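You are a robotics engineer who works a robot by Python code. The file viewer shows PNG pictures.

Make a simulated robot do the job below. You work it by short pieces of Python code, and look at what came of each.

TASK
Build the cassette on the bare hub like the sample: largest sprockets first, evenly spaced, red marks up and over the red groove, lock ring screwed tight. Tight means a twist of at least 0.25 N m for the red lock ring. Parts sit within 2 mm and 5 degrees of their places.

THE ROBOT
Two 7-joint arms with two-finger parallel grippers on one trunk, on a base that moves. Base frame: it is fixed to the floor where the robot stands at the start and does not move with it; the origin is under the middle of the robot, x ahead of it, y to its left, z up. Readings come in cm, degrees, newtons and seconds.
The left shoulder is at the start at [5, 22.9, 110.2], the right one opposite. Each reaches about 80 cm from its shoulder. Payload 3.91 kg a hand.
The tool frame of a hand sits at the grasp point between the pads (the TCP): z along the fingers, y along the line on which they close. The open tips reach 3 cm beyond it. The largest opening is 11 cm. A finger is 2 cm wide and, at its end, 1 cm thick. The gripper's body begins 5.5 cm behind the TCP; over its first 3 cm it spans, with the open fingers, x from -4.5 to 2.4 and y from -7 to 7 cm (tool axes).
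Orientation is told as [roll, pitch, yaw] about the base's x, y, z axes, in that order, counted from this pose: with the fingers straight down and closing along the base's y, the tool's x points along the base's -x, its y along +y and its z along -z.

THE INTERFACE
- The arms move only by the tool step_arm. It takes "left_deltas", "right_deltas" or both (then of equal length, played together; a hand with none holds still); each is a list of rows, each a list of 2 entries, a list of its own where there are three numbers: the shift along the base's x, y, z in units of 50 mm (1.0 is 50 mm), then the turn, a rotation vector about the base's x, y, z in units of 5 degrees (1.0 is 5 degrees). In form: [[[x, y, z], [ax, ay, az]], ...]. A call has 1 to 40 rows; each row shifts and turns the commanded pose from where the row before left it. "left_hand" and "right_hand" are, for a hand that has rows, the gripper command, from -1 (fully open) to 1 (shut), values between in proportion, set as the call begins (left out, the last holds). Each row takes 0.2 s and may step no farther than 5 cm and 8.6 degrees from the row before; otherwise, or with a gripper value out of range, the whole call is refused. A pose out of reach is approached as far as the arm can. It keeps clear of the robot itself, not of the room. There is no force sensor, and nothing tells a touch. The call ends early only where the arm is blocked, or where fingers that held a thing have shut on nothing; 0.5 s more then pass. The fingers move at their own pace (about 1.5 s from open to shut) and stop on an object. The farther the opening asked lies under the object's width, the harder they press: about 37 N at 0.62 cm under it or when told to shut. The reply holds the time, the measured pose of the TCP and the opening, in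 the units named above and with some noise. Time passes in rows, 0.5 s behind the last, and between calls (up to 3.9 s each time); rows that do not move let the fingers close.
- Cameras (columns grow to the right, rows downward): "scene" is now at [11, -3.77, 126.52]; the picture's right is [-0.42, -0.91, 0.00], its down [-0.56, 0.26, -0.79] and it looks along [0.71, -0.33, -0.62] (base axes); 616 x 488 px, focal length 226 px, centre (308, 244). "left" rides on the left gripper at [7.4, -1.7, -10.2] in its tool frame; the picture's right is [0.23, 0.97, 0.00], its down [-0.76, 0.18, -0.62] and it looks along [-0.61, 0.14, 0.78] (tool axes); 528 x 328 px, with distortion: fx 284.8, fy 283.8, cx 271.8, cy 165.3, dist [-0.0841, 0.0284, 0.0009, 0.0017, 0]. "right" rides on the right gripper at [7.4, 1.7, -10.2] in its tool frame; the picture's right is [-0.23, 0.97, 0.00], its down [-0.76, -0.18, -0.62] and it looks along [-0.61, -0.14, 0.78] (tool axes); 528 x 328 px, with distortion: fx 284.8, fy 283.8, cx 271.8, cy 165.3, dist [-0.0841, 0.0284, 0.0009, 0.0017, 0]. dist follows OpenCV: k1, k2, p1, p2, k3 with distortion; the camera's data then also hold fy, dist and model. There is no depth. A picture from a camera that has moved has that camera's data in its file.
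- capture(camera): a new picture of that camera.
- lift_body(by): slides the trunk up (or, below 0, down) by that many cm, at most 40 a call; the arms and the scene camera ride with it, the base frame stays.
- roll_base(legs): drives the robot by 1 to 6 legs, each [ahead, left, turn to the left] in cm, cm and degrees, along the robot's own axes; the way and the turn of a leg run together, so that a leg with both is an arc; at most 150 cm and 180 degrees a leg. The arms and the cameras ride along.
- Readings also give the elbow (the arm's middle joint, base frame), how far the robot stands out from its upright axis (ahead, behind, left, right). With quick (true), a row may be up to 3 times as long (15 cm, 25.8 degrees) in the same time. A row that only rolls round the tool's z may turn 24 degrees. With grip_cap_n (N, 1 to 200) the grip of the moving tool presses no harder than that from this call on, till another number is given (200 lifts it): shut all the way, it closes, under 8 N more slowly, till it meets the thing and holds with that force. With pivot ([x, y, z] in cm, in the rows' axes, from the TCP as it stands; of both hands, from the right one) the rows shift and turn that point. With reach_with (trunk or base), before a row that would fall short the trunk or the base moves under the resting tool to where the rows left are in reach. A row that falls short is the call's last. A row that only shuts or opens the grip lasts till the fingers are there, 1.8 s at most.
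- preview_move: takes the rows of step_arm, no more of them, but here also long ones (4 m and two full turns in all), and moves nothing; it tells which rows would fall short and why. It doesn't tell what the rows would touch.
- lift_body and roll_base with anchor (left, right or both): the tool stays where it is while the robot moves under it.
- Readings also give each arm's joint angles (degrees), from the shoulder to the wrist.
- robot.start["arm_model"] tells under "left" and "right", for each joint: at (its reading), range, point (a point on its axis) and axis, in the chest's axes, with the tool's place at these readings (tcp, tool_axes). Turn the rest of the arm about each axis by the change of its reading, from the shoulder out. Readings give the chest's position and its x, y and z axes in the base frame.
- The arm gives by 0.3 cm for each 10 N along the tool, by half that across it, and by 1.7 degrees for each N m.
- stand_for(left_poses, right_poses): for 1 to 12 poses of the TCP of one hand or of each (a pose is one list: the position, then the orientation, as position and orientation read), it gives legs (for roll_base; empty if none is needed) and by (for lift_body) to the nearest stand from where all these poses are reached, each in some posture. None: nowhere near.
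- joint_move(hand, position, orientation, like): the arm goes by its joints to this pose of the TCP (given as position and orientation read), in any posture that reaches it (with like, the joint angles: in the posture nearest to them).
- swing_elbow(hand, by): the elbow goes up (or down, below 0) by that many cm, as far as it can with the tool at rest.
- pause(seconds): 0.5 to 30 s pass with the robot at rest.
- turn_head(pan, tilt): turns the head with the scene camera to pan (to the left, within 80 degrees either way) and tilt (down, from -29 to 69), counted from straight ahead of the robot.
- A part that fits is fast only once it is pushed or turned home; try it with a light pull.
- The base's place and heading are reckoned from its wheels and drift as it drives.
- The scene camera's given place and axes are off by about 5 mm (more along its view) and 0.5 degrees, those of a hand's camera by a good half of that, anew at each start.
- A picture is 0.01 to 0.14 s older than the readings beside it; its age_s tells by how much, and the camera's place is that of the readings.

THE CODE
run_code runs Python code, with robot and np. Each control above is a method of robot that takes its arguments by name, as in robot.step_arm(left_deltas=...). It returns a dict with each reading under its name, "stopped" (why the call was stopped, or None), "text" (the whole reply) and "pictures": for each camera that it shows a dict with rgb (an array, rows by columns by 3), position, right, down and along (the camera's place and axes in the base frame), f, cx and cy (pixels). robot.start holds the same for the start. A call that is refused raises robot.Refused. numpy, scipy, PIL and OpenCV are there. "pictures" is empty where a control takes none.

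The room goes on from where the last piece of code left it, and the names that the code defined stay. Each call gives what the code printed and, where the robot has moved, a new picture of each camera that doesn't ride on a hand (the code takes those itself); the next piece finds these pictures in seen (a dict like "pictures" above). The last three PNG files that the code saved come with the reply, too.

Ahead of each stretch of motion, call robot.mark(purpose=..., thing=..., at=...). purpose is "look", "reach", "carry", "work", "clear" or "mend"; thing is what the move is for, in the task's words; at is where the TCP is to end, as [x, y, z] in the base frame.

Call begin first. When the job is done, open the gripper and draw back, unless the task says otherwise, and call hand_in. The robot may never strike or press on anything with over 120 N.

Request:
begin()

```text
The code runs in /workdir/runs/start0.
clock: 0.0
left_position: [47.89, 3.95, 110.67]
left_orientation: [0.0, 0.0, 0.1]
left_grip_width: 10.99
left_joint angles: [108.8, 14.4, -81.1, 75.0, -75.3, 107.4, -115.7]
left_elbow: [33.67, 28.73, 120.37]
right_position: [27.95, -30.81, 111.82]
right_orientation: [0.1, 0.0, -0.1]
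right_grip_width: 11.01
right_joint angles: [-0.4, 113.2, 34.9, 124.8, -50.7, 101.7, -133.5]
right_elbow: [6.89, -50.95, 123.69]
trunk travel left (down, up): [-32.2, 18.1]
robot x, y, heading: [-0.22, 0.26, -0.1]
stands out: [52.5, 29.5, 35.3, 58.2]
chest position: [-0.07, -0.04, 110.24]
chest axes: [[1.0, 0.0, 0.0], [0.0, 1.0, 0.0], [0.0, 0.0, 1.0]]
head pan, tilt: [-25.1, 38.0]
at 0 s; pictures: scene
```

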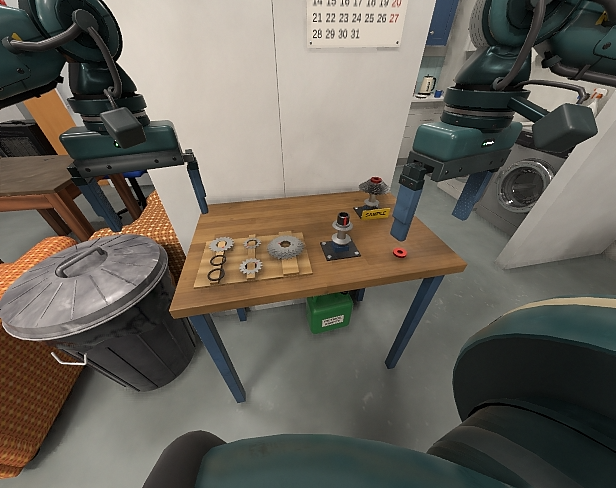

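```python
import json, cv2
from PIL import Image
print(robot.start.keys())
print(robot.start['text'])
print(robot.start['arm_model'])
def cap(c):
    r=robot.capture(camera=c)
    return r['pictures'][c]
def save(p,name,box=None,s=1):
    im=Image.fromarray(np.asarray(p['rgb'] if isinstance(p,dict) else p).astype(np.uint8))
    if box: im=im.crop(box)
    im=im.resize((int(im.width*s),int(im.height*s)),Image.BICUBIC)
    im.save(name)
S0=cap('scene');L0=cap('left');R0=cap('right')
for p in (S0,L0,R0): print({k:v for k,v in p.items() if k!='rgb'})
save(S0,'s.png',(170,160,470,320),5)
save(L0,'l.png',None,2.5);save(R0,'r.png',None,2.5)
```

```text
dict_keys(['stopped', 'text', 'clock', 'left_position', 'left_orientation', 'left_grip_width', 'left_joint angles', 'left_elbow', 'right_position', 'right_orientation', 'right_grip_width', 'right_joint angles', 'right_elbow', 'trunk travel left (down, up)', 'robot x, y, heading', 'stands out', 'chest position', 'chest axes', 'head pan, tilt', 'pictures', 'arm_model'])
clock: 0.0
left_position: [47.89, 3.95, 110.67]
left_orientation: [0.0, 0.0, 0.1]
left_grip_width: 10.99
left_joint angles: [108.8, 14.4, -81.1, 75.0, -75.3, 107.4, -115.7]
left_elbow: [33.67, 28.73, 120.37]
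right_position: [27.95, -30.81, 111.82]
right_orientation: [0.1, 0.0, -0.1]
right_grip_width: 11.01
right_joint angles: [-0.4, 113.2, 34.9, 124.8, -50.7, 101.7, -133.5]
right_elbow: [6.89, -50.95, 123.69]
trunk travel left (down, up): [-32.2, 18.1]
robot x, y, heading: [-0.22, 0.26, -0.1]
stands out: [52.5, 29.5, 35.3, 58.2]
chest position: [-0.07, -0.04, 110.24]
chest axes: [[1.0, 0.0, 0.0], [0.0, 1.0, 0.0], [0.0, 0.0, 1.0]]
head pan, tilt: [-25.1, 38.0]
{'left': {'at': [108.76, 14.41, -81.09, 74.96, -75.31, 107.38, -115.69], 'range': [[-66.0, 170.0], [-23.0, 147.0], [-147.0, 147.0], [2.0, 144.0], [-164.0, 164.0], [-115.0, 115.0], [-172.0, 172.0]], 'point': [[5.0, 16.46, 0.0], [5.0, 22.9, 0.0], [13.53, 25.21, 2.9], [33.8, 28.7, 10.11], [39.45, 21.43, 13.46], [47.91, 3.89, 19.55], [47.91, 3.89, 14.05]], 'axis': [[0.0, -1.0, 0.0], [-0.3215, 0.0, 0.9469], [-0.9171, -0.2488, -0.3114], [0.3542, -0.15, -0.9231], [-0.4147, 0.8595, -0.2988], [0.9006, 0.4346, 0.0002], [-0.0002, 0.0001, 1.0]], 'slides': [False, False, False, False, False, False, False], 'tcp': [47.92, 3.89, 0.55], 'tool_axes': [[-1.0, -0.0011, -0.0002], [-0.0011, 1.0, -0.0001], [0.0002, -0.0001, -1.0]]}, 'right': {'at': [-0.38, 113.16, 34.91, 124.81, -50.72, 101.71, -133.48], 'range': [[-66.0, 170.0], [-23.0, 147.0], [-147.0, 147.0], [2.0, 144.0], [-164.0, 164.0], [-115.0, 115.0], [-172.0, 172.0]], 'point': [[5.0, -16.46, 0.0], [5.0, -22.9, 0.0], [5.02, -31.45, 3.66], [6.73, -50.95, 13.23], [14.15, -45.39, 16.42], [27.91, -30.91, 20.56], [27.91, -30.92, 15.06]], 'axis': [[0.0, -1.0, 0.0], [-1.0, 0.0, 0.0067], [0.0026, -0.9194, 0.3933], [-0.5673, 0.3225, 0.7578], [0.6747, 0.7096, 0.203], [-0.7247, 0.6891, -0.0002], [0.0002, -0.0001, -1.0]], 'slides': [False, False, False, False, False, False, False], 'tcp': [27.92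, -30.92, 1.56], 'tool_axes': [[-1.0, 0.0014, -0.0002], [0.0014, 1.0, -0.0001], [0.0002, -0.0001, -1.0]]}}
{'position': array([ 11.  ,  -3.77, 126.52]), 'right': array([-0.4238, -0.9058,  0.    ]), 'down': array([-0.5581,  0.2612, -0.7876]), 'along': array([ 0.7133, -0.3338, -0.6162]), 'f': 226.1, 'cx': 308.0, 'cy': 244.0, 'age_s': 0.047}
{'position': array([ 40.58,   2.07, 121.05]), 'right': array([-2.283e-01,  9.736e-01,  9.000e-04]), 'down': array([0.7608, 0.1778, 0.6242]), 'along': array([ 0.6076,  0.1431, -0.7812]), 'f': 284.8, 'cx': 271.8, 'cy': 165.3, 'fy': 283.8, 'dist': array([-0.0841,  0.0284,  0.0009,  0.0017,  0.    ]), 'model': 'radial', 'age_s': 0.046}
{'position': array([ 20.63, -29.13, 122.06]), 'right': array([0.2283, 0.9736, 0.001 ]), 'down': array([ 0.7604, -0.1789,  0.6244]), 'along': array([ 0.6081, -0.1417, -0.7811]), 'f': 284.8, 'cx': 271.8, 'cy': 165.3, 'fy': 283.8, 'dist': array([-0.0841,  0.0284,  0.0009,  0.0017,  0.    ]), 'model': 'radial', 'age_s': 0.033}
at 0 s; pictures: s.png, l.png, r.png
```

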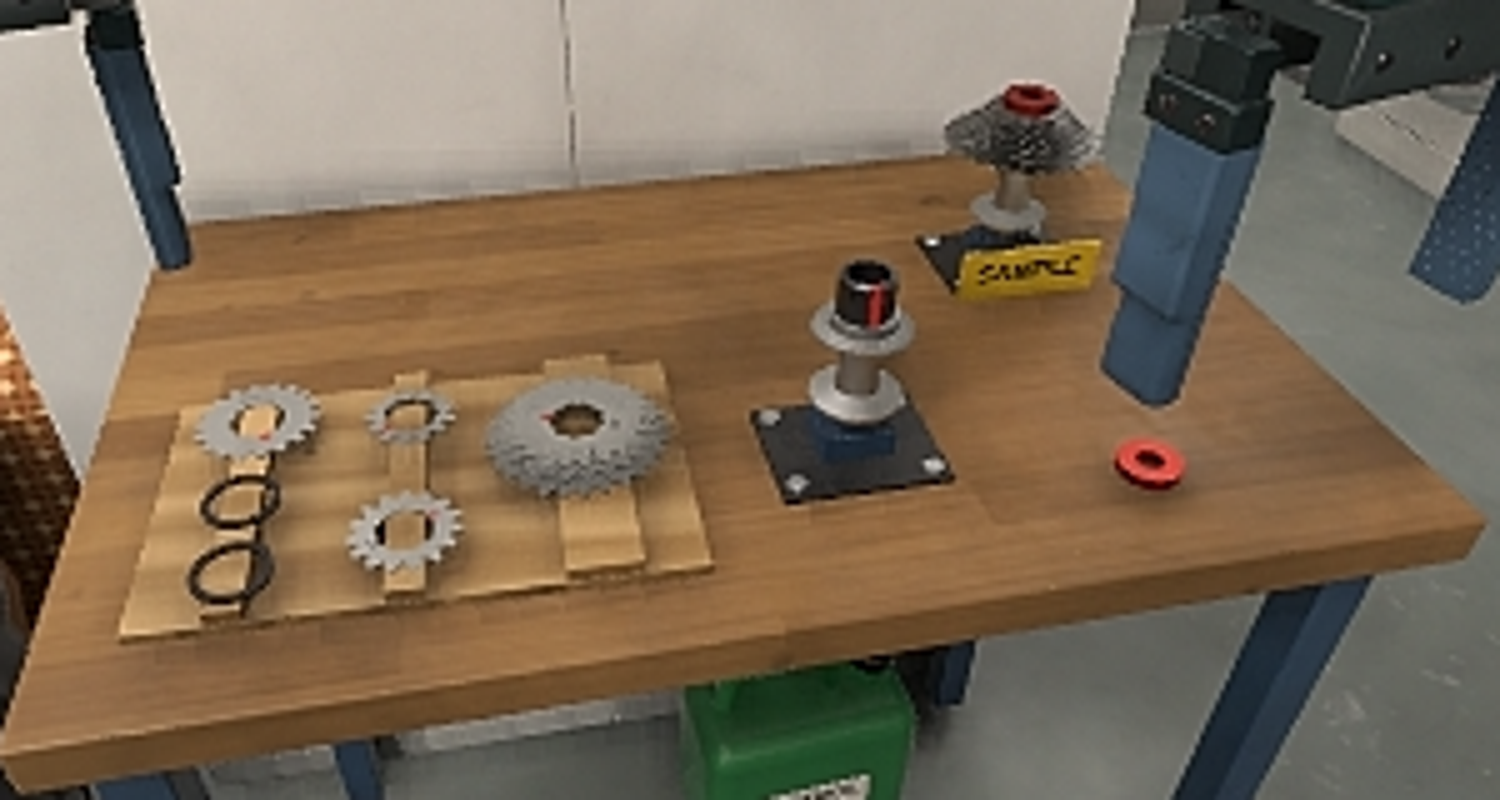

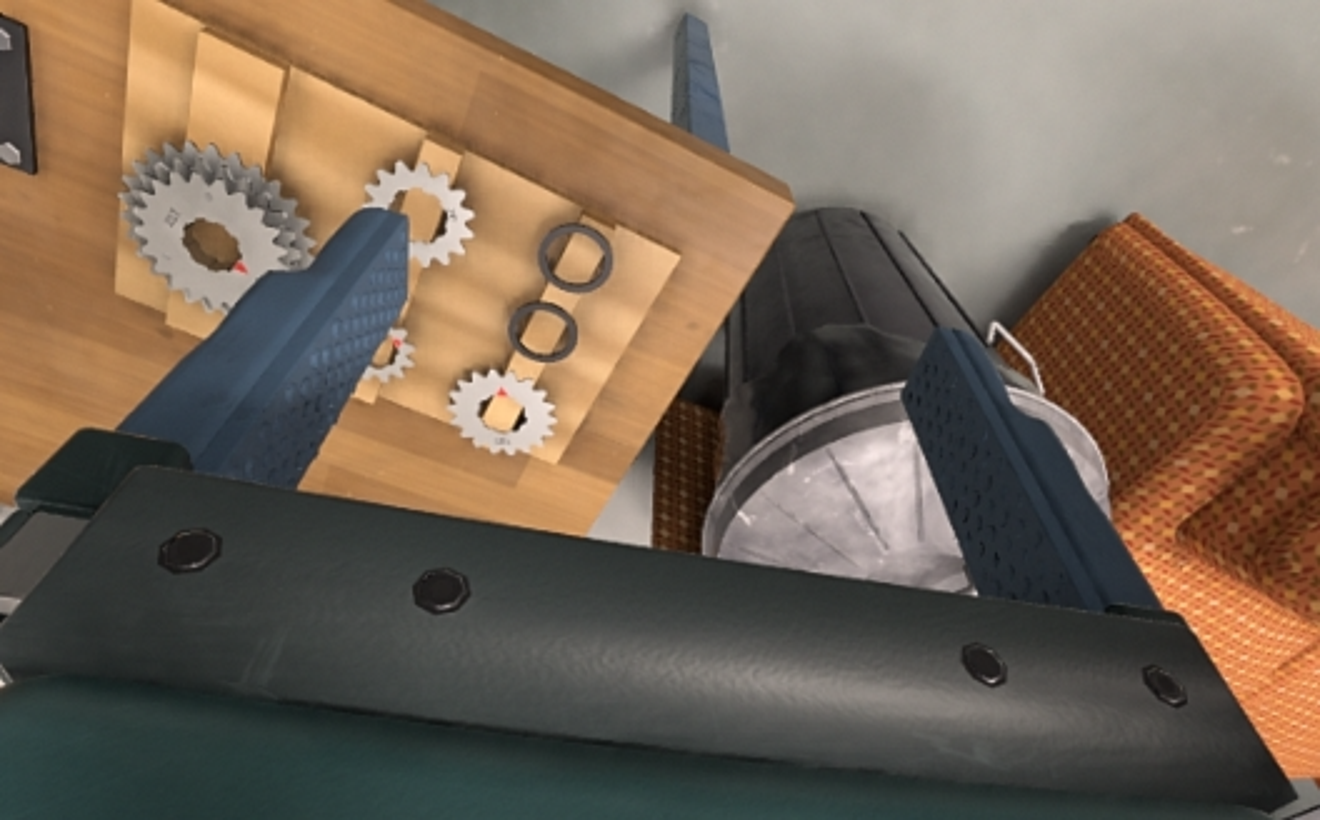

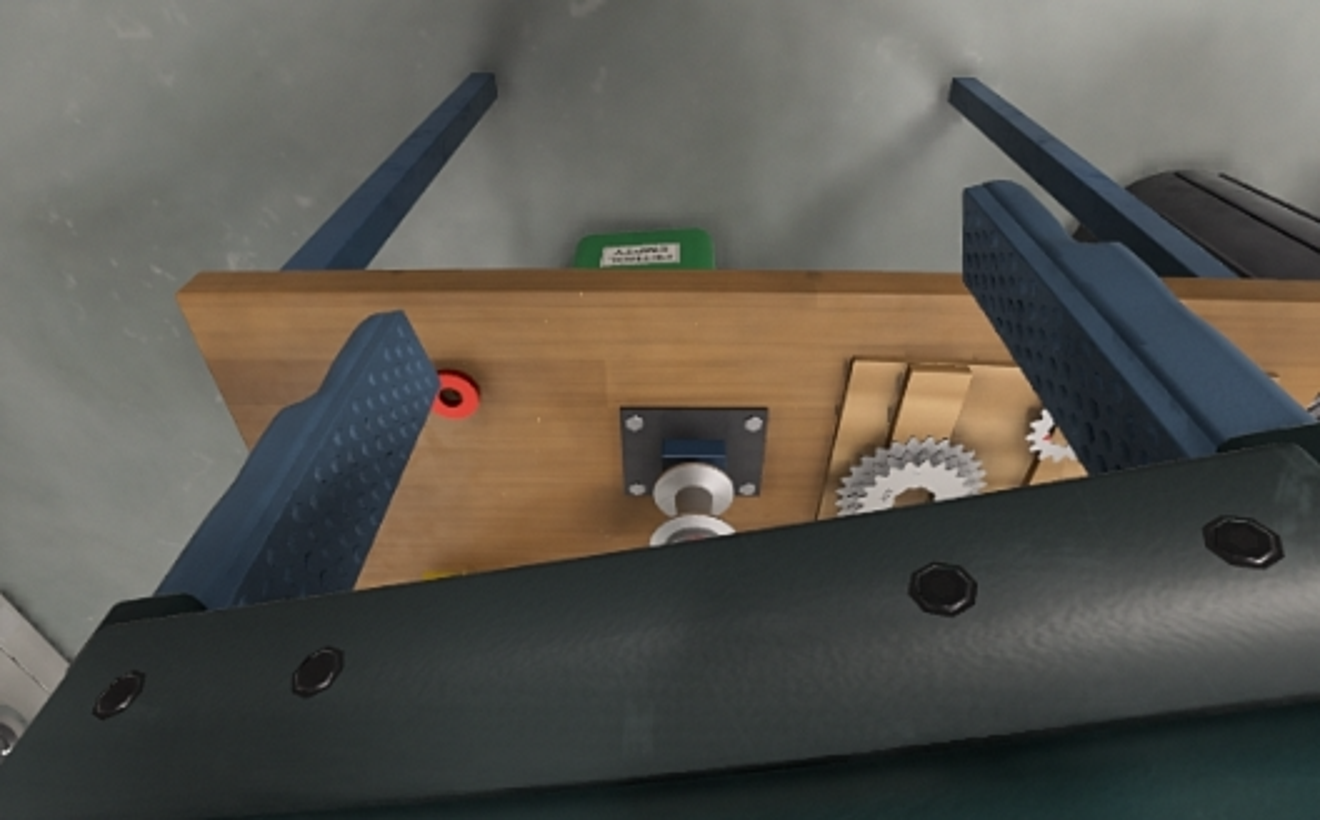

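```python
from scipy.spatial.transform import Rotation as Rot
from scipy.optimize import least_squares
def capn(c,n=6):
    ps=[cap(c) for _ in range(n)]
    p=dict(ps[-1]); p['rgb']=np.mean([np.asarray(q['rgb'],float) for q in ps],0)
    for k in ('position','right','down','along'):
        p[k]=np.mean([q[k] for q in ps],0)
    p['spread']=np.std([q['position'] for q in ps],0)
    return p
def KD(p):
    K=np.array([[p['f'],0,p['cx']],[0,p.get('fy',p['f']),p['cy']],[0,0,1.]])
    return K,np.array(p.get('dist',np.zeros(5)),float)
def Rc(p):
    M=np.array([p['right'],p['down'],p['along']]).T
    u,s,vt=np.linalg.svd(M); return u@vt
def ray(p,uv):
    K,D=KD(p); uv=np.atleast_2d(np.array(uv,float))
    x=cv2.undistortPointsIter(uv.reshape(-1,1,2),K,D,None,None,(3,50,1e-9)).reshape(-1,2)
    d=np.c_[x,np.ones(len(x))]@Rc(p).T
    return d/np.linalg.norm(d,axis=1)[:,None]
def proj(p,X):
    K,D=KD(p); X=np.atleast_2d(np.array(X,float))
    Xc=(X-p['position'])@Rc(p)
    x=Xc[:,0]/Xc[:,2];y=Xc[:,1]/Xc[:,2];r2=x*x+y*y
    k=1+D[0]*r2+D[1]*r2*r2
    xd=x*k+2*D[2]*x*y+D[3]*(r2+2*x*x); yd=y*k+D[2]*(r2+2*y*y)+2*D[3]*x*y
    return np.c_[K[0,0]*xd+K[0,2],K[1,1]*yd+K[1,2]]
def onz(p,uv,z):
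    d=ray(p,uv); t=(z-p['position'][2])/d[:,2]
    return p['position']+d*t[:,None]
def tri(obs):
    A=np.zeros((3,3));b=np.zeros(3)
    for p,uv in obs:
        d=ray(p,uv)[0];M=np.eye(3)-np.outer(d,d);A+=M;b+=M@p['position']
    X=np.linalg.solve(A,b)
    return X,[np.round(proj(p,X)[0]-np.array(uv),1) for p,uv in obs]
def zoom(p,name,box,s,pts=None,grid=10):
    im=Image.fromarray(np.clip(p['rgb'],0,255).astype(np.uint8)).crop(box)
    im=np.array(im.resize((int(im.width*s),int(im.height*s)),Image.BICUBIC))
    if grid:
        for u in range((box[0]//grid+1)*grid,box[2],grid):
            x=int((u-box[0]+.5)*s); cv2.line(im,(x,0),(x,8),(0,255,0),1); cv2.putText(im,str(u),(x-12,20),0,0.38,(0,255,0),1)
        for v in range((box[1]//grid+1)*grid,box[3],grid):
            y=int((v-box[1]+.5)*s); cv2.line(im,(0,y),(8,y),(0,255,0),1); cv2.putText(im,str(v),(10,y+4),0,0.38,(0,255,0),1)
    if pts is not None:
        for u,v in pts: cv2.circle(im,(int(round((u-box[0]+.5)*s-.5)),int(round((v-box[1]+.5)*s-.5))),1,(0,255,255),-1)
    Image.fromarray(im).save(name)
np.set_printoptions(precision=3,suppress=True)
S0=capn('scene');L0=capn('left');R0=capn('right')
print(S0['spread'],L0['spread'],R0['spread'])
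r=robot.capture(camera='scene');print(r['text'])
zoom(S0,'s.png',(305,168,425,268),10)
zoom(L0,'l.png',(0,0,290,200),5)
zoom(R0,'r.png',(160,130,440,240),5)
```

```text
[0. 0. 0.] [0. 0. 0.] [0. 0. 0.]
taken
at 0 s; pictures: s.png, l.png, r.png
```

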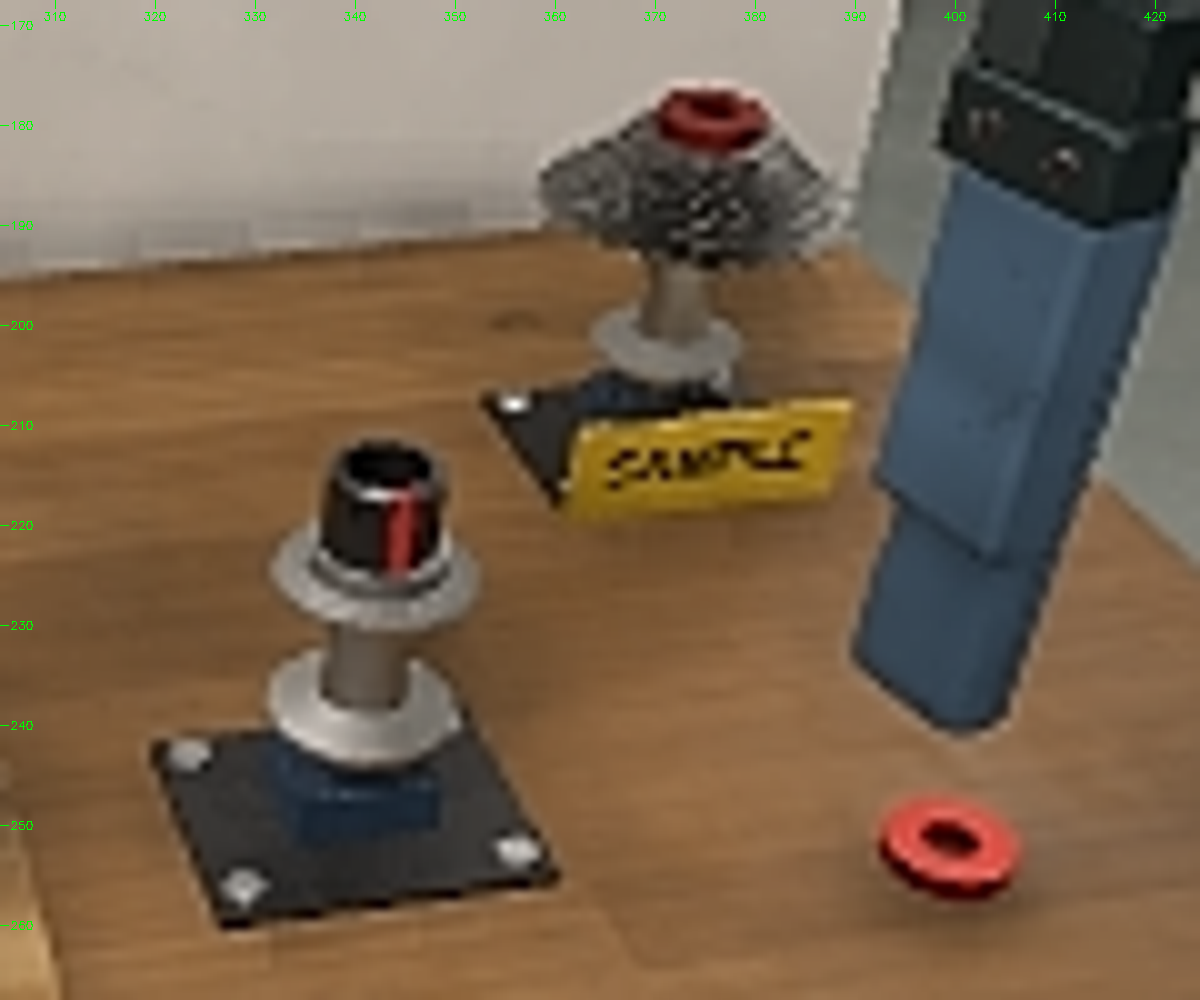

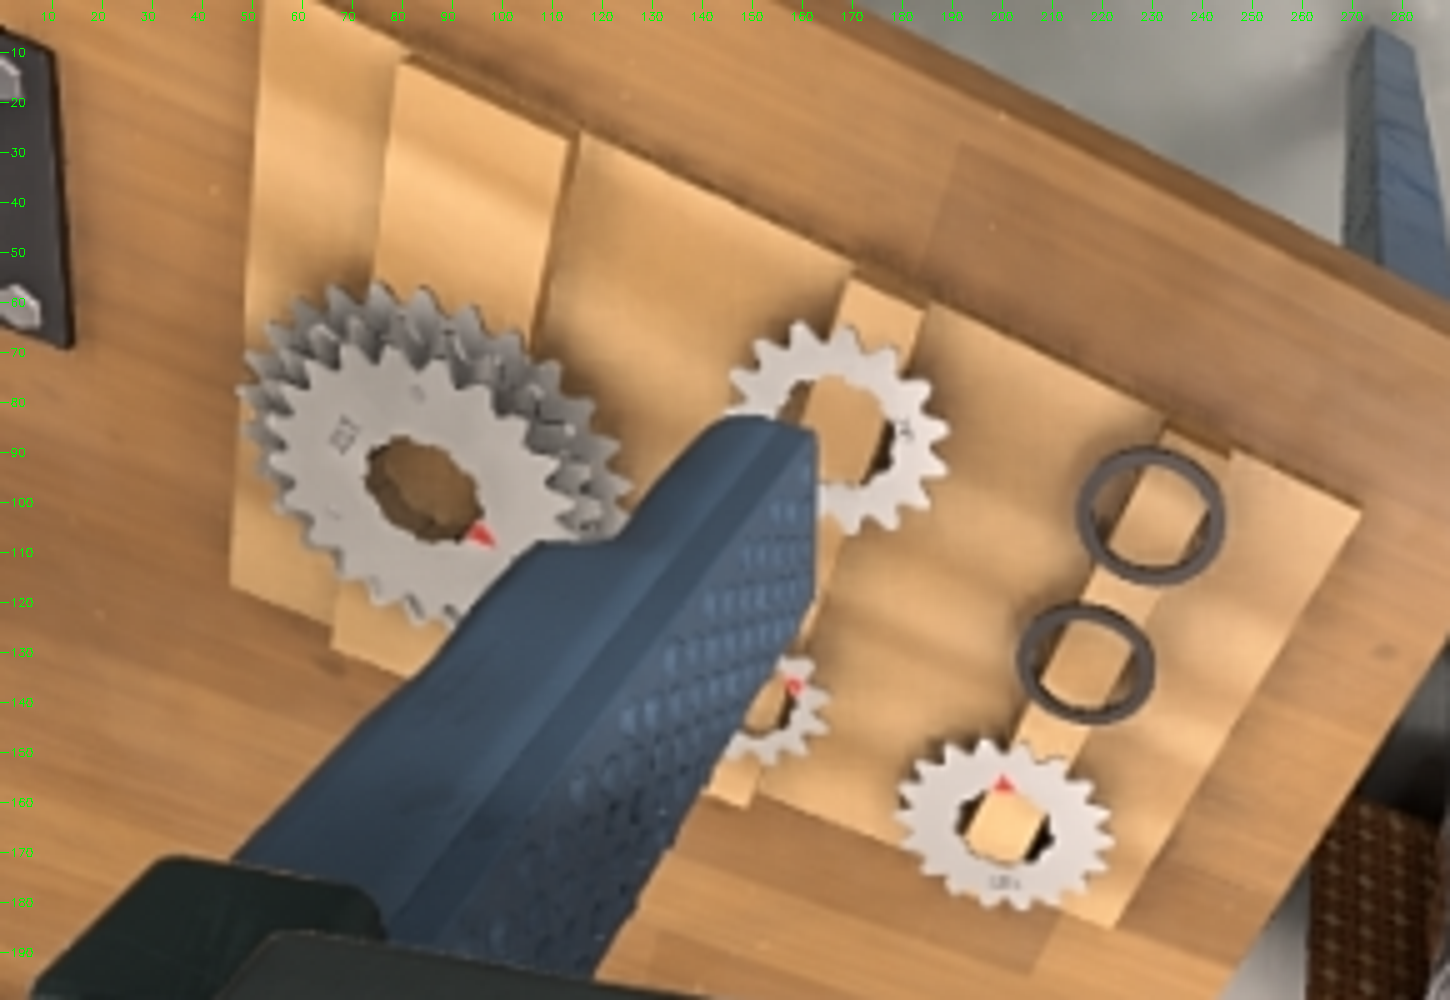

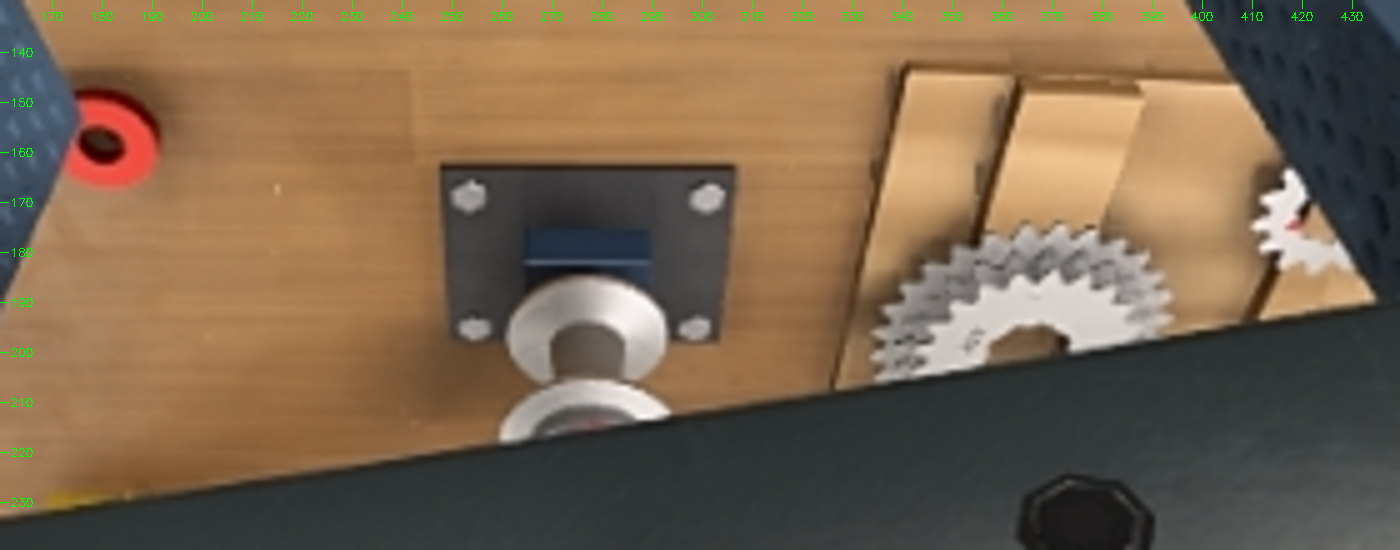

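```python
def px(x,y,box,s): return (box[0]+x/s-.5, box[1]+y/s-.5)
sb=(305,168,425,268);lb=(0,0,290,200);rb=(160,130,440,240)
print('bolt near right',tri([(S0,px(517,850,sb,10)),(R0,px(469,196,rb,5))]))
print('bolt near left',tri([(S0,px(244,887,sb,10)),(R0,px(707,198,rb,5)),(L0,px(-3,76,lb,5))]))
print('bolt far left',tri([(S0,px(189,752,sb,10)),(R0,px(694,328,rb,5)),(L0,px(17,307,lb,5))]))
print('plate near left',tri([(S0,px(221,926,sb,10)),(R0,px(736,168,rb,5)),(L0,px(51,54,lb,5))]))
print('plate far left',tri([(S0,px(150,743,sb,10)),(R0,px(719,343,rb,5)),(L0,px(69,349,lb,5))]))
print('ring',tri([(S0,px(951,839,sb,10)),(R0,px(102,144,rb,5))]))
zoom(S0,'s.png',(185,222,325,295),10)
```

```text
bolt near right (array([ 52.928, -40.076,  81.085]), [array([0.6, 0.9]), array([0.7, 1.6])])
bolt near left (array([ 54.853, -31.441,  81.293]), [array([0.5, 0.8]), array([0.6, 1.5]), array([ 0.2, -0.1])])
bolt far left (array([ 61.369, -33.057,  81.359]), [array([0.5, 0.7]), array([0.6, 1.3]), array([0.3, 0.1])])
plate near left (array([ 54.092, -30.217,  80.815]), [array([0.4, 0.7]), array([0.4, 1.6]), array([ 0.3, -0.4])])
plate far left (array([ 62.579, -32.221,  81.142]), [array([0.4, 0.7]), array([0.5, 1. ]), array([-0.2,  0.4])])
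ring (array([ 47.229, -52.23 ,  81.526]), [array([0.9, 0.9]), array([1.1, 1.8])])
at 0 s; pictures: s.png
```

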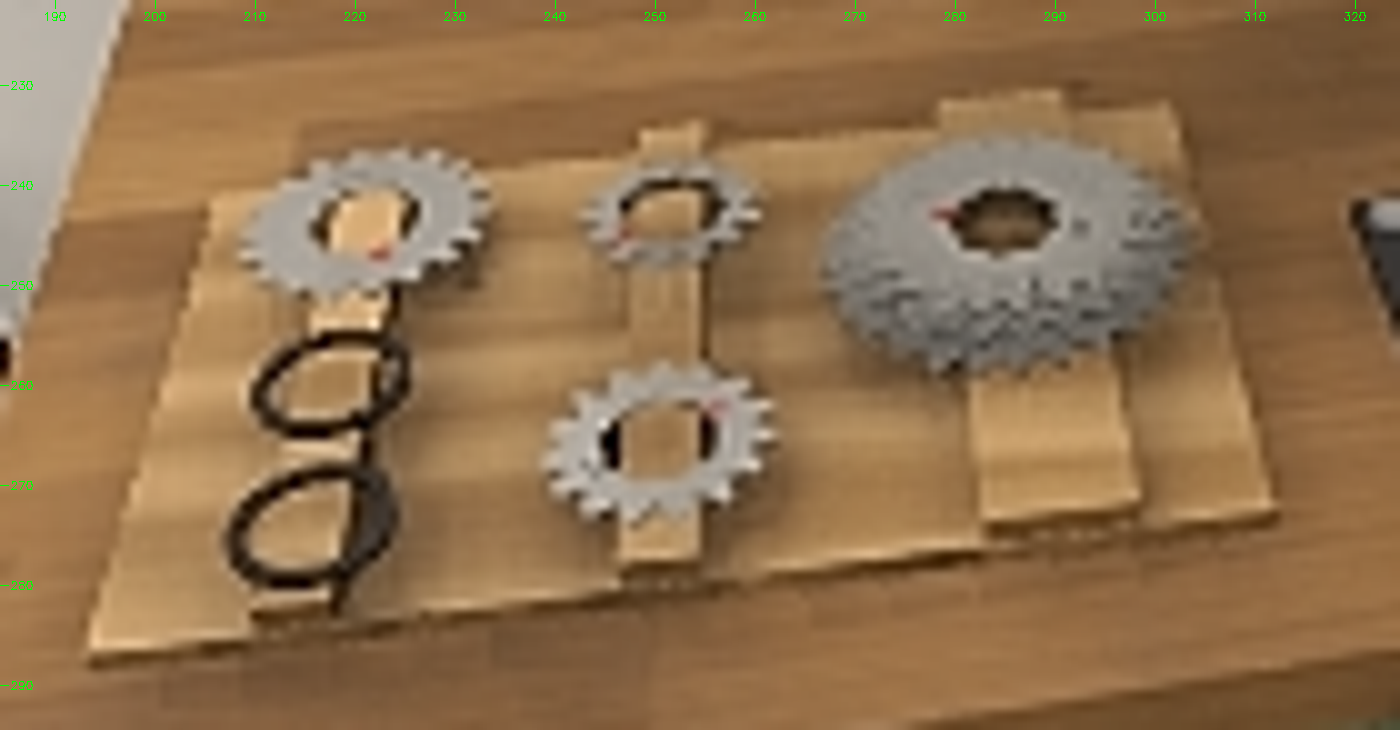

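```python
sb2=(185,222,325,295)
T=lambda n,*o: print(n,*tri(o))
s=lambda x,y:(S0,px(x,y,sb2,10)); l=lambda x,y:(L0,px(x,y,lb,5)); rr=lambda x,y:(R0,px(x,y,rb,5))
T('cluster c',s(1003,221),l(422,490))
T('cluster mark',s(944,214),l(481,535))
T('18 c',s(366,220),l(1004,826))
T('18 mark',s(381,255),l(1004,785))
T('spA far',s(331,382),l(1086,664))
T('spB near',s(310,526),l(1151,517))
T('15 c',s(659,441),l(838,429))
T('15 mark',s(714,406),rr(1296,225))
T('small mark',s(623,235),l(793,686))
T('small c',s(671,209),l(758,704))
T('board NL',s(88,655),l(1361,513))
T('board FL',s(210,199),l(1112,928))
T('board FR',s(1171,103),l(230,582))
T('board NR',s(1277,510),rr(904,70))
T('strip big NR',s(1139,501),l(401,62),rr(1020,93))
T('strip big NL',s(981,518),l(571,143),rr(1146,95))
T('strip mid NR',s(700,557),l(849,281))
T('strip mid NL',s(619,563),l(926,316))
T('strip l NR',s(331,603),l(1166,435))
# hub
pc=(np.array([52.928,-40.076])+np.array([61.369,-33.057]))/2;print(pc)
for nm,uv in [('top',(385,463)),('flange',(376,577)),('flange low',(364,708))]:
    d=ray(S0,px(*uv,sb,10))[0]; o=S0['position']; t=np.dot(pc-o[:2],d[:2])/np.dot(d[:2],d[:2]); print(nm,o+t*d)
print('sample', onz(S0,px(712,108,sb,10),94.5),onz(S0,px(514,403,sb,10),81.3))
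print('table',onz(S0,[(170,311),(466,265),(201,205),(391,191)],80.7))
```

```text
cluster c [ 63.199 -20.392  84.171] [array([ 0., -0.]), array([ 0., -0.])]
cluster mark [ 64.407 -18.911  84.078] [array([-0.,  0.]), array([-0.,  0.])]
18 c [72.302 -2.839 83.609] [array([ 0.1, -0.1]), array([ 0.2, -0. ])]
18 mark [70.823 -3.001 83.256] [array([ 0.1, -0.1]), array([ 0.3, -0.1])]
spA far [65.457 -0.833 83.262] [array([ 0.2, -0.1]), array([ 0.4, -0.1])]
spB near [60.165  0.459 82.922] [array([ 0.4, -0.2]), array([ 0.7, -0.1])]
15 c [59.34  -8.713 83.017] [array([ 0.1, -0.1]), array([ 0.2, -0. ])]
15 mark [ 59.439 -10.415  83.245] [array([0.4, 0.8]), array([0.5, 1.3])]
small mark [68.028 -9.831 83.73 ] [array([ 0.1, -0.1]), array([ 0.1, -0. ])]
small c [ 69.827 -11.479  82.766] [array([-0.4,  0.4]), array([-1. ,  0.3])]
board NL [59.389  6.523 81.445] [array([ 0.1, -0. ]), array([0.2, 0. ])]
board FL [76.976  1.412 82.661] [array([ 0.5, -0.3]), array([ 0.9, -0.2])]
board FR [ 69.134 -28.515  82.286] [array([-0.1,  0.2]), array([-0.6,  0.3])]
board NR [ 50.638 -23.783  81.414] [array([0.6, 1. ]), array([0.7, 1.6])]
strip big NR [ 51.892 -20.115  82.288] [array([0.4, 0.7]), array([ 0.5, -0.7]), array([0.3, 1.8])]
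strip big NL [ 52.922 -15.874  82.461] [array([0.2, 0.8]), array([ 0.5, -1.2]), array([0.1, 2.2])]
strip mid NR [55.306 -8.716 82.227] [array([ 0.1, -0.1]), array([ 0.3, -0. ])]
strip mid NL [55.805 -6.624 82.385] [array([-0.1,  0.1]), array([-0.2,  0. ])]
strip l NR [57.908  0.439 82.109] [array([ 0.3, -0.1]), array([ 0.5, -0. ])]
[ 57.148 -36.567]
top [ 57.282 -36.377  93.776]
flange [ 57.224 -36.46   89.936]
flange low [ 57.18  -36.522  85.154]
sample [[ 72.884 -60.054  94.5  ]] [[ 76.777 -56.129  81.3  ]]
table [[ 54.504  12.217  80.7  ]
 [ 35.283 -66.413  80.7  ]
 [107.36    0.98   80.7  ]
 [ 84.104 -81.005  80.7  ]]
at 0 s; pictures: none, as the robot has not moved
```

```python
th=np.radians(-13.5); U=np.array([np.cos(th),np.sin(th)]);V=np.array([-np.sin(th),np.cos(th)])
for n,uv in [('can',(312,334)),('can2',(350,326)),('legL',(241,402)),('legR',(390,369)),('bin',(190,368)),('bin2',(150,392)),('wall',(497,273)),('wall2',(614,290)),('sofa',(20,476))]:
    X=onz(S0,uv,0)[0]; print(n,X,X[:2]@U,X[:2]@V)
print(robot.stand_for(left_poses=[[72.3,-2.8,86,0,0,-13],[57.2,-36.5,98,0,0,0],[57.2,-36.5,93,0,0,100],[60,0.5,86,0,0,-13]],right_poses=[[47.2,-52.2,84,0,0,-13],[57.2,-36.5,97,0,0,-13]]))
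tg=15.5*U-20*V; print(tg)
h=th/2; leg=np.array([[np.cos(h),np.sin(h)],[-np.sin(h),np.cos(h)]])@tg/(np.sin(h)/h); print(leg)
zoom(L0,'l.png',(100,70,200,150),10); zoom(L0,'l2.png',(340,115,440,195),10)
```

```text
can [ 76.823 -37.227  -0.   ] 83.3909924157333 -18.264629481609283
can2 [ 71.634 -60.913   0.   ] 83.87495221443909 -42.50746058421975
legL [59.688  8.932  0.   ] 55.95329690115213 22.6186970640711
legR [ 41.207 -66.076  -0.   ] 55.49389725234001 -54.63112087267347
bin [86.86  30.288  0.   ] 77.3893268929529 49.7276846052467
bin2 [83.015 48.784  0.   ] 69.33318019246923 66.8160839644449
wall [  61.712 -190.298    0.   ] 104.43129252489685 -170.633664513153
wall2 [  15.27  -249.243    0.   ] 73.03255513605974 -238.7919430949487
sofa [71.449 92.866  0.   ] 47.79550542550213 106.97988489037026
{'stopped': None, 'text': 'legs: [[22.5, -22.5, 0.0]]\nby: 10.0', 'legs': [[22.5, -22.5, 0.0]], 'by': 10.0, 'pictures': {}}
[ 10.403 -23.066]
[ 13.072 -21.733]
at 0 s; pictures: scene, l.png, l2.png
```

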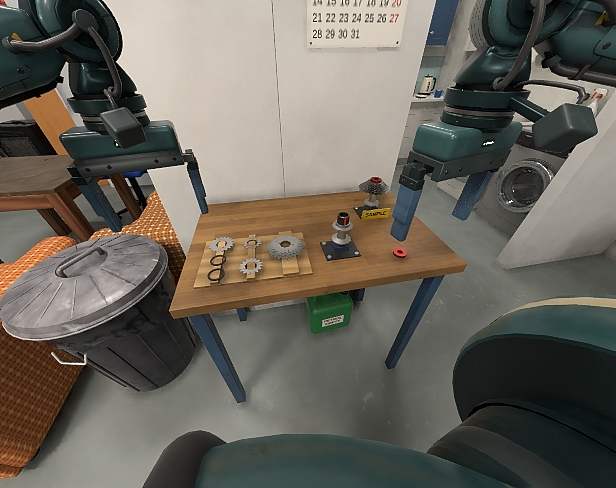

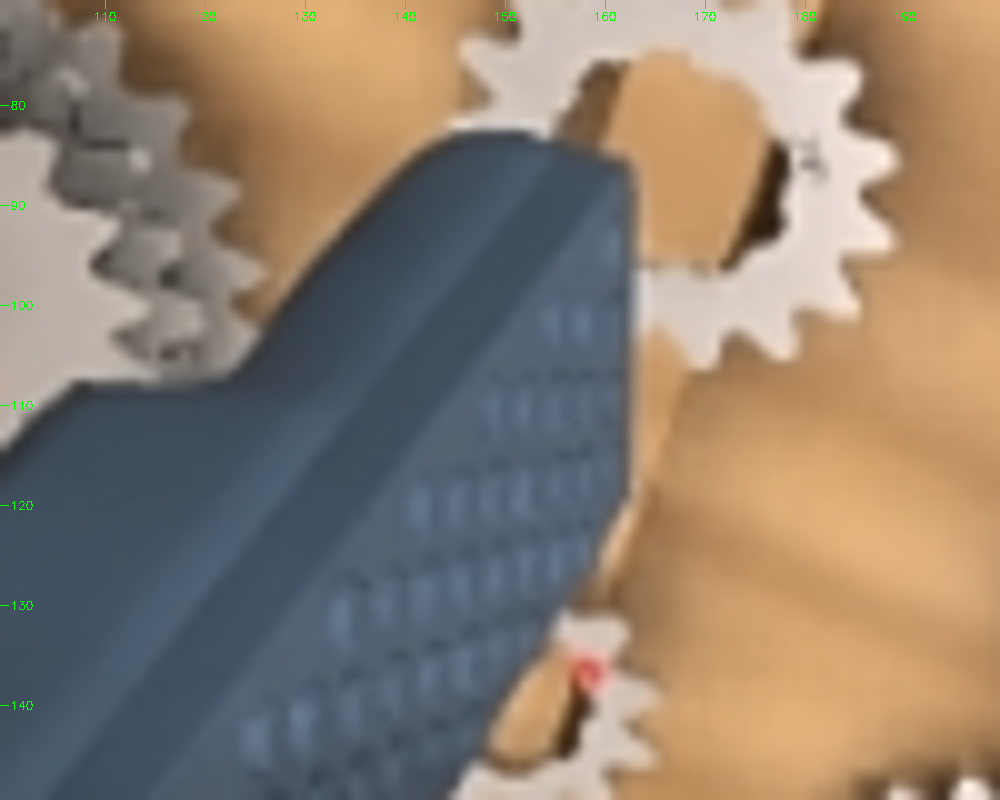

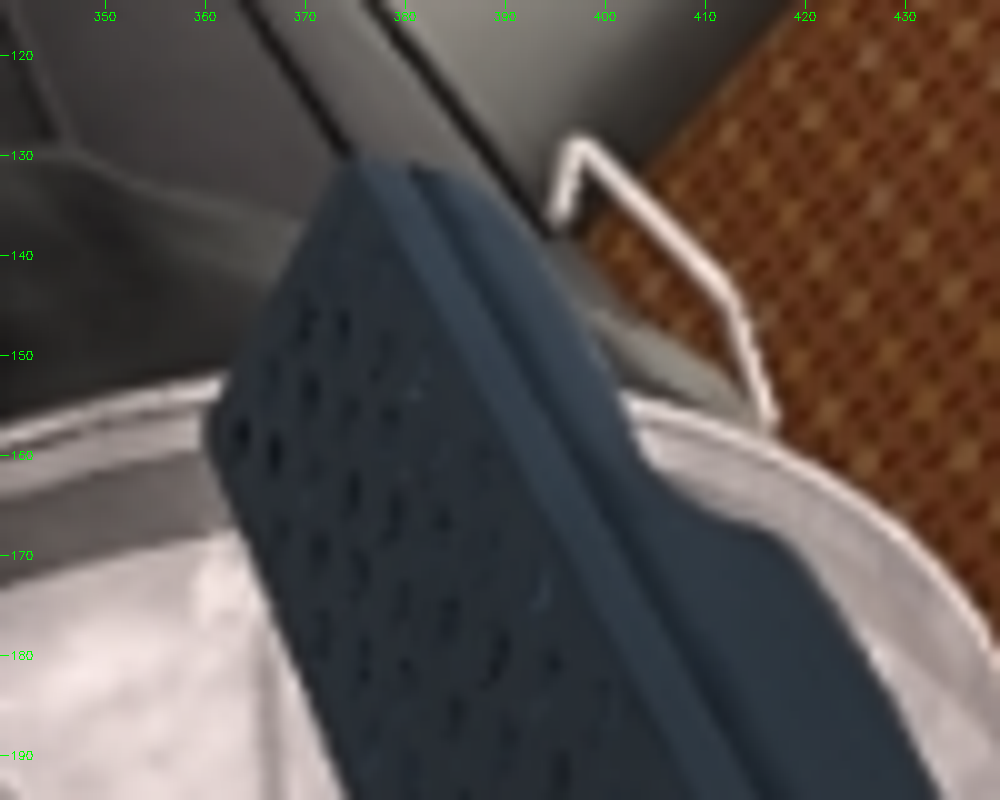

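```python
def rel(p,u0,v0):
    return [float(np.dot(p[:2],U)-u0),float(np.dot(p[:2],V)-v0)]+list(p[2:])
LP=[[72.3,-2.8,86,0,0,0],[57.2,-36.5,99,0,0,0],[57.2,-36.5,93,0,0,115],[60,0.5,86,0,0,0],[63.2,-20.4,86,0,0,0],[59.3,-8.7,86,0,0,107],[72.3,-2.8,99,0,0,0]]
RP=[[47.2,-52.2,84,0,0,0],[57.2,-36.5,97,0,0,0],[57.2,-36.5,97,0,0,-180]]
for u0,v0 in [(15.5,-20),(18,-20),(20,-20),(22,-22)]:
    print(u0,v0,robot.stand_for(left_poses=[rel(p,u0,v0) for p in LP],right_poses=[rel(p,u0,v0) for p in RP])['text'])
AM=robot.start['arm_model']
def fk(h,q):
    m=AM[h];Tm=np.eye(4);pts=[]
    for i in range(7):
        a=np.array(m['axis'][i]);a/=np.linalg.norm(a);p=np.array(m['point'][i])
        pts.append((Tm@np.r_[p,1])[:3])
        Rm=Rot.from_rotvec(a*np.radians(q[i]-m['at'][i])).as_matrix()
        A=np.eye(4);A[:3,:3]=Rm;A[:3,3]=p-Rm@p;Tm=Tm@A
    return (Tm@np.r_[m['tcp'],1])[:3],Tm[:3,:3]@np.array(m['tool_axes']).T,pts
cur=np.array([48,3.8,110.8])
def prev(seq,u0,v0):
    rows=[];p=cur.copy();y=0
    for q in seq:
        q=rel(q,u0,v0); rows.append([list((np.array(q[:3])-p)/5),[0,0,(q[5]-y)/5]]);p=np.array(q[:3]);y=q[5]
    return robot.preview_move(left_deltas=rows)
r=prev([[63.2,-20.4,86,0,0,0],[57.2,-36.5,99,0,0,115],[57.2,-36.5,93,0,0,115],[60,0.5,86,0,0,0],[57.2,-36.5,95,0,0,0],[72.3,-2.8,86,0,0,0],[57.2,-36.5,95,0,0,-20]],18,-20)
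print(r)
```

```text
15.5 -20 legs: [[7.5, 0.0, 0.0]]
by: 0.0
18 -20 legs: [[7.5, 0.0, 0.0]]
by: 0.0
20 -20 legs: [[7.5, 0.0, 0.0]]
by: 0.0
22 -22 legs: []
by: 10.0
{'stopped': None, 'text': 'every row is in reach', 'every row is in reach': '', 'pictures': {}}
at 0 s; pictures: scene
```

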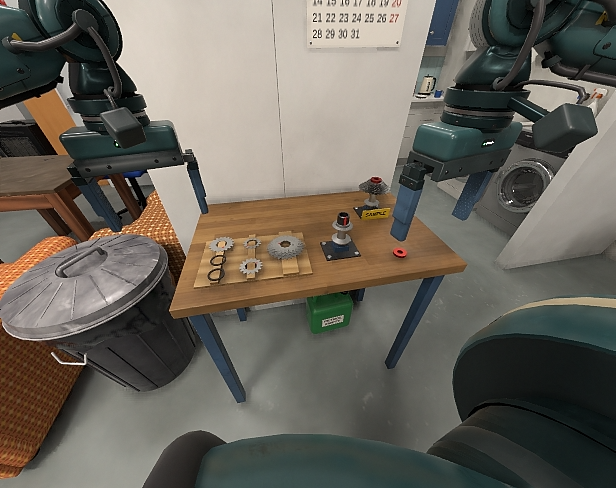

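```python
r=prev([[63.2,-20.4,86,0,0,0],[57.2,-36.5,101,0,0,115],[57.2,-36.5,93,0,0,115],[60,0.5,86,0,0,0],[57.2,-36.5,95,0,0,0],[74.3,-2.8,86,0,0,0],[59.2,-37.5,101,0,0,-20]],16,-20.5)
print(r['text'])
if 'every row' in r['text']:
    tg=16*U-20.5*V
    leg=np.array([[np.cos(h),np.sin(h)],[-np.sin(h),np.cos(h)]])@tg/(np.sin(h)/h)
    e=tg+48*U+3.8*V
    robot.mark(purpose='reach',thing='largest sprockets (cluster)',at=[float(e[0]),float(e[1]),110.8])
    r=robot.roll_base(legs=[[float(leg[0]),float(leg[1]),-13.5]]);print(r['text']);last=r
    S1=capn('scene');L1=capn('left');R1=capn('right')
    zoom(L1,'l.png',(0,0,528,328),3,grid=20);zoom(R1,'r.png',(0,0,528,328),3,grid=20)
    print({k:v for k,v in L1.items() if k!='rgb'})
```

```text
every row is in reach
clock: 2.7
left_position: [58.31, -32.14, 110.78]
left_orientation: [0.1, 0.1, -13.7]
left_grip_width: 10.99
left_joint angles: [108.8, 14.4, -81.1, 74.9, -75.3, 107.4, -115.7]
left_elbow: [50.3, -4.45, 119.97]
right_position: [30.61, -61.08, 111.84]
right_orientation: [0.0, 0.0, -13.9]
right_grip_width: 11.01
right_joint angles: [-0.4, 113.2, 34.9, 124.8, -50.7, 101.7, -133.5]
right_elbow: [5.38, -75.51, 123.55]
trunk travel left (down, up): [-32.2, 18.1]
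robot x, y, heading: [10.71, -24.52, -13.8]
stands out: [52.5, 29.5, 35.3, 58.1]
chest position: [10.95, -24.38, 110.21]
chest axes: [[0.9711, -0.2387, 0.0001], [0.2387, 0.9711, -0.0004], [0.0, 0.0005, 1.0]]
head pan, tilt: [-25.1, 38.0]
{'position': array([ 50.83, -32.03, 121.15]), 'right': array([ 0.009,  1.   , -0.002]), 'down': array([ 0.781, -0.006,  0.624]), 'along': array([ 0.624, -0.007, -0.781]), 'f': 284.8, 'cx': 271.8, 'cy': 165.3, 'fy': 283.8, 'dist': array([-0.084,  0.028,  0.001,  0.002,  0.   ]), 'model': 'radial', 'age_s': 0.044, 'spread': array([0., 0., 0.])}
at 3 s; pictures: scene, l.png, r.png
```

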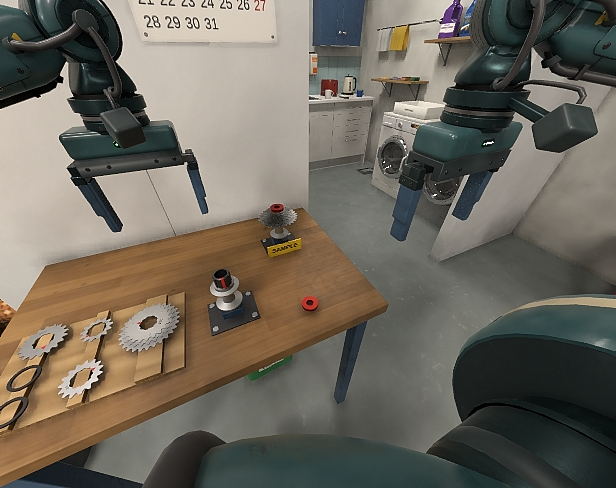

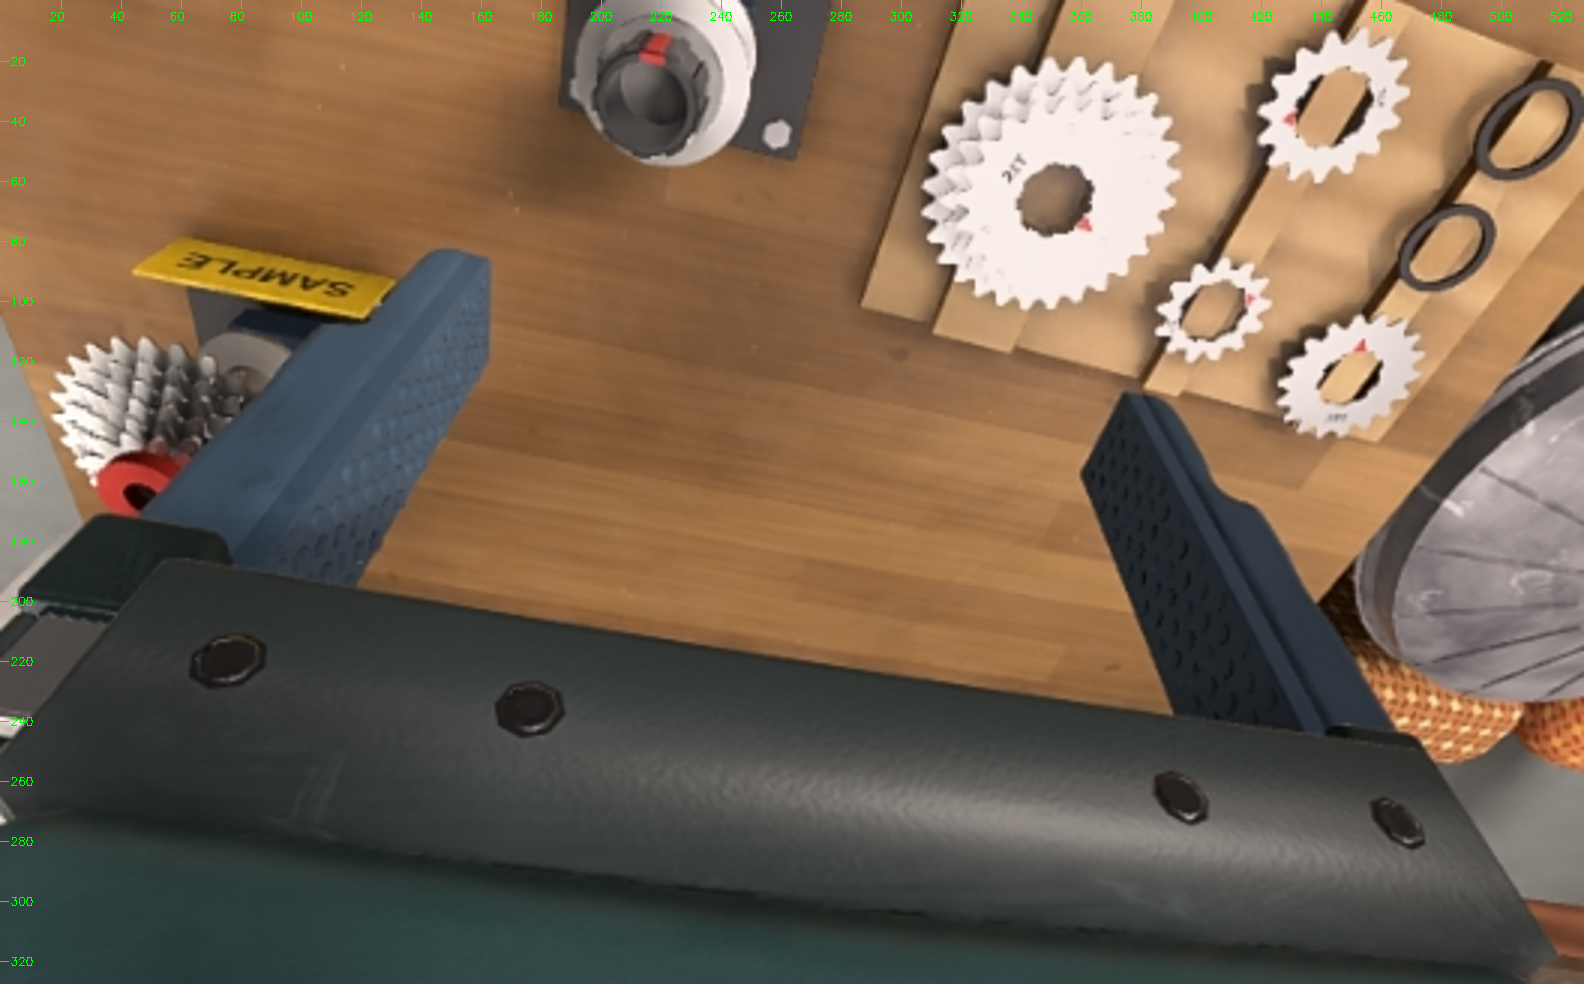

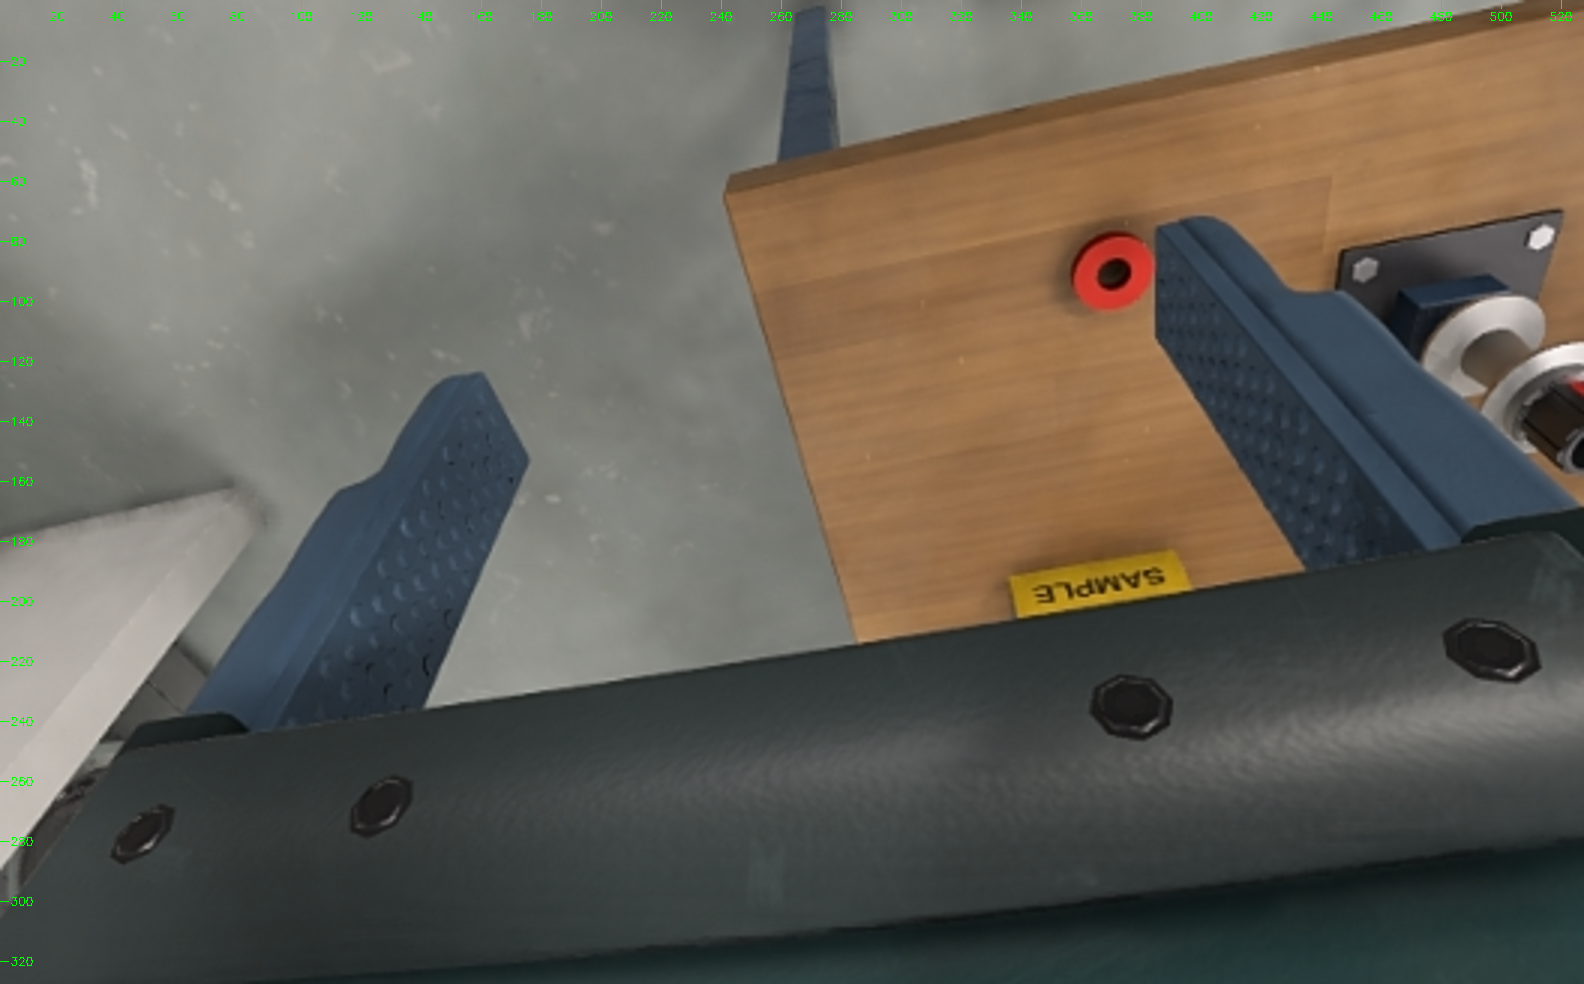

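```python
zoom(L1,'a.png',(180,0,280,65),14);zoom(L1,'b.png',(280,0,528,155),6.4);zoom(S1,'c.png',(195,195,330,340),8)
```

```text
at 3 s; pictures: a.png, b.png, c.png
```

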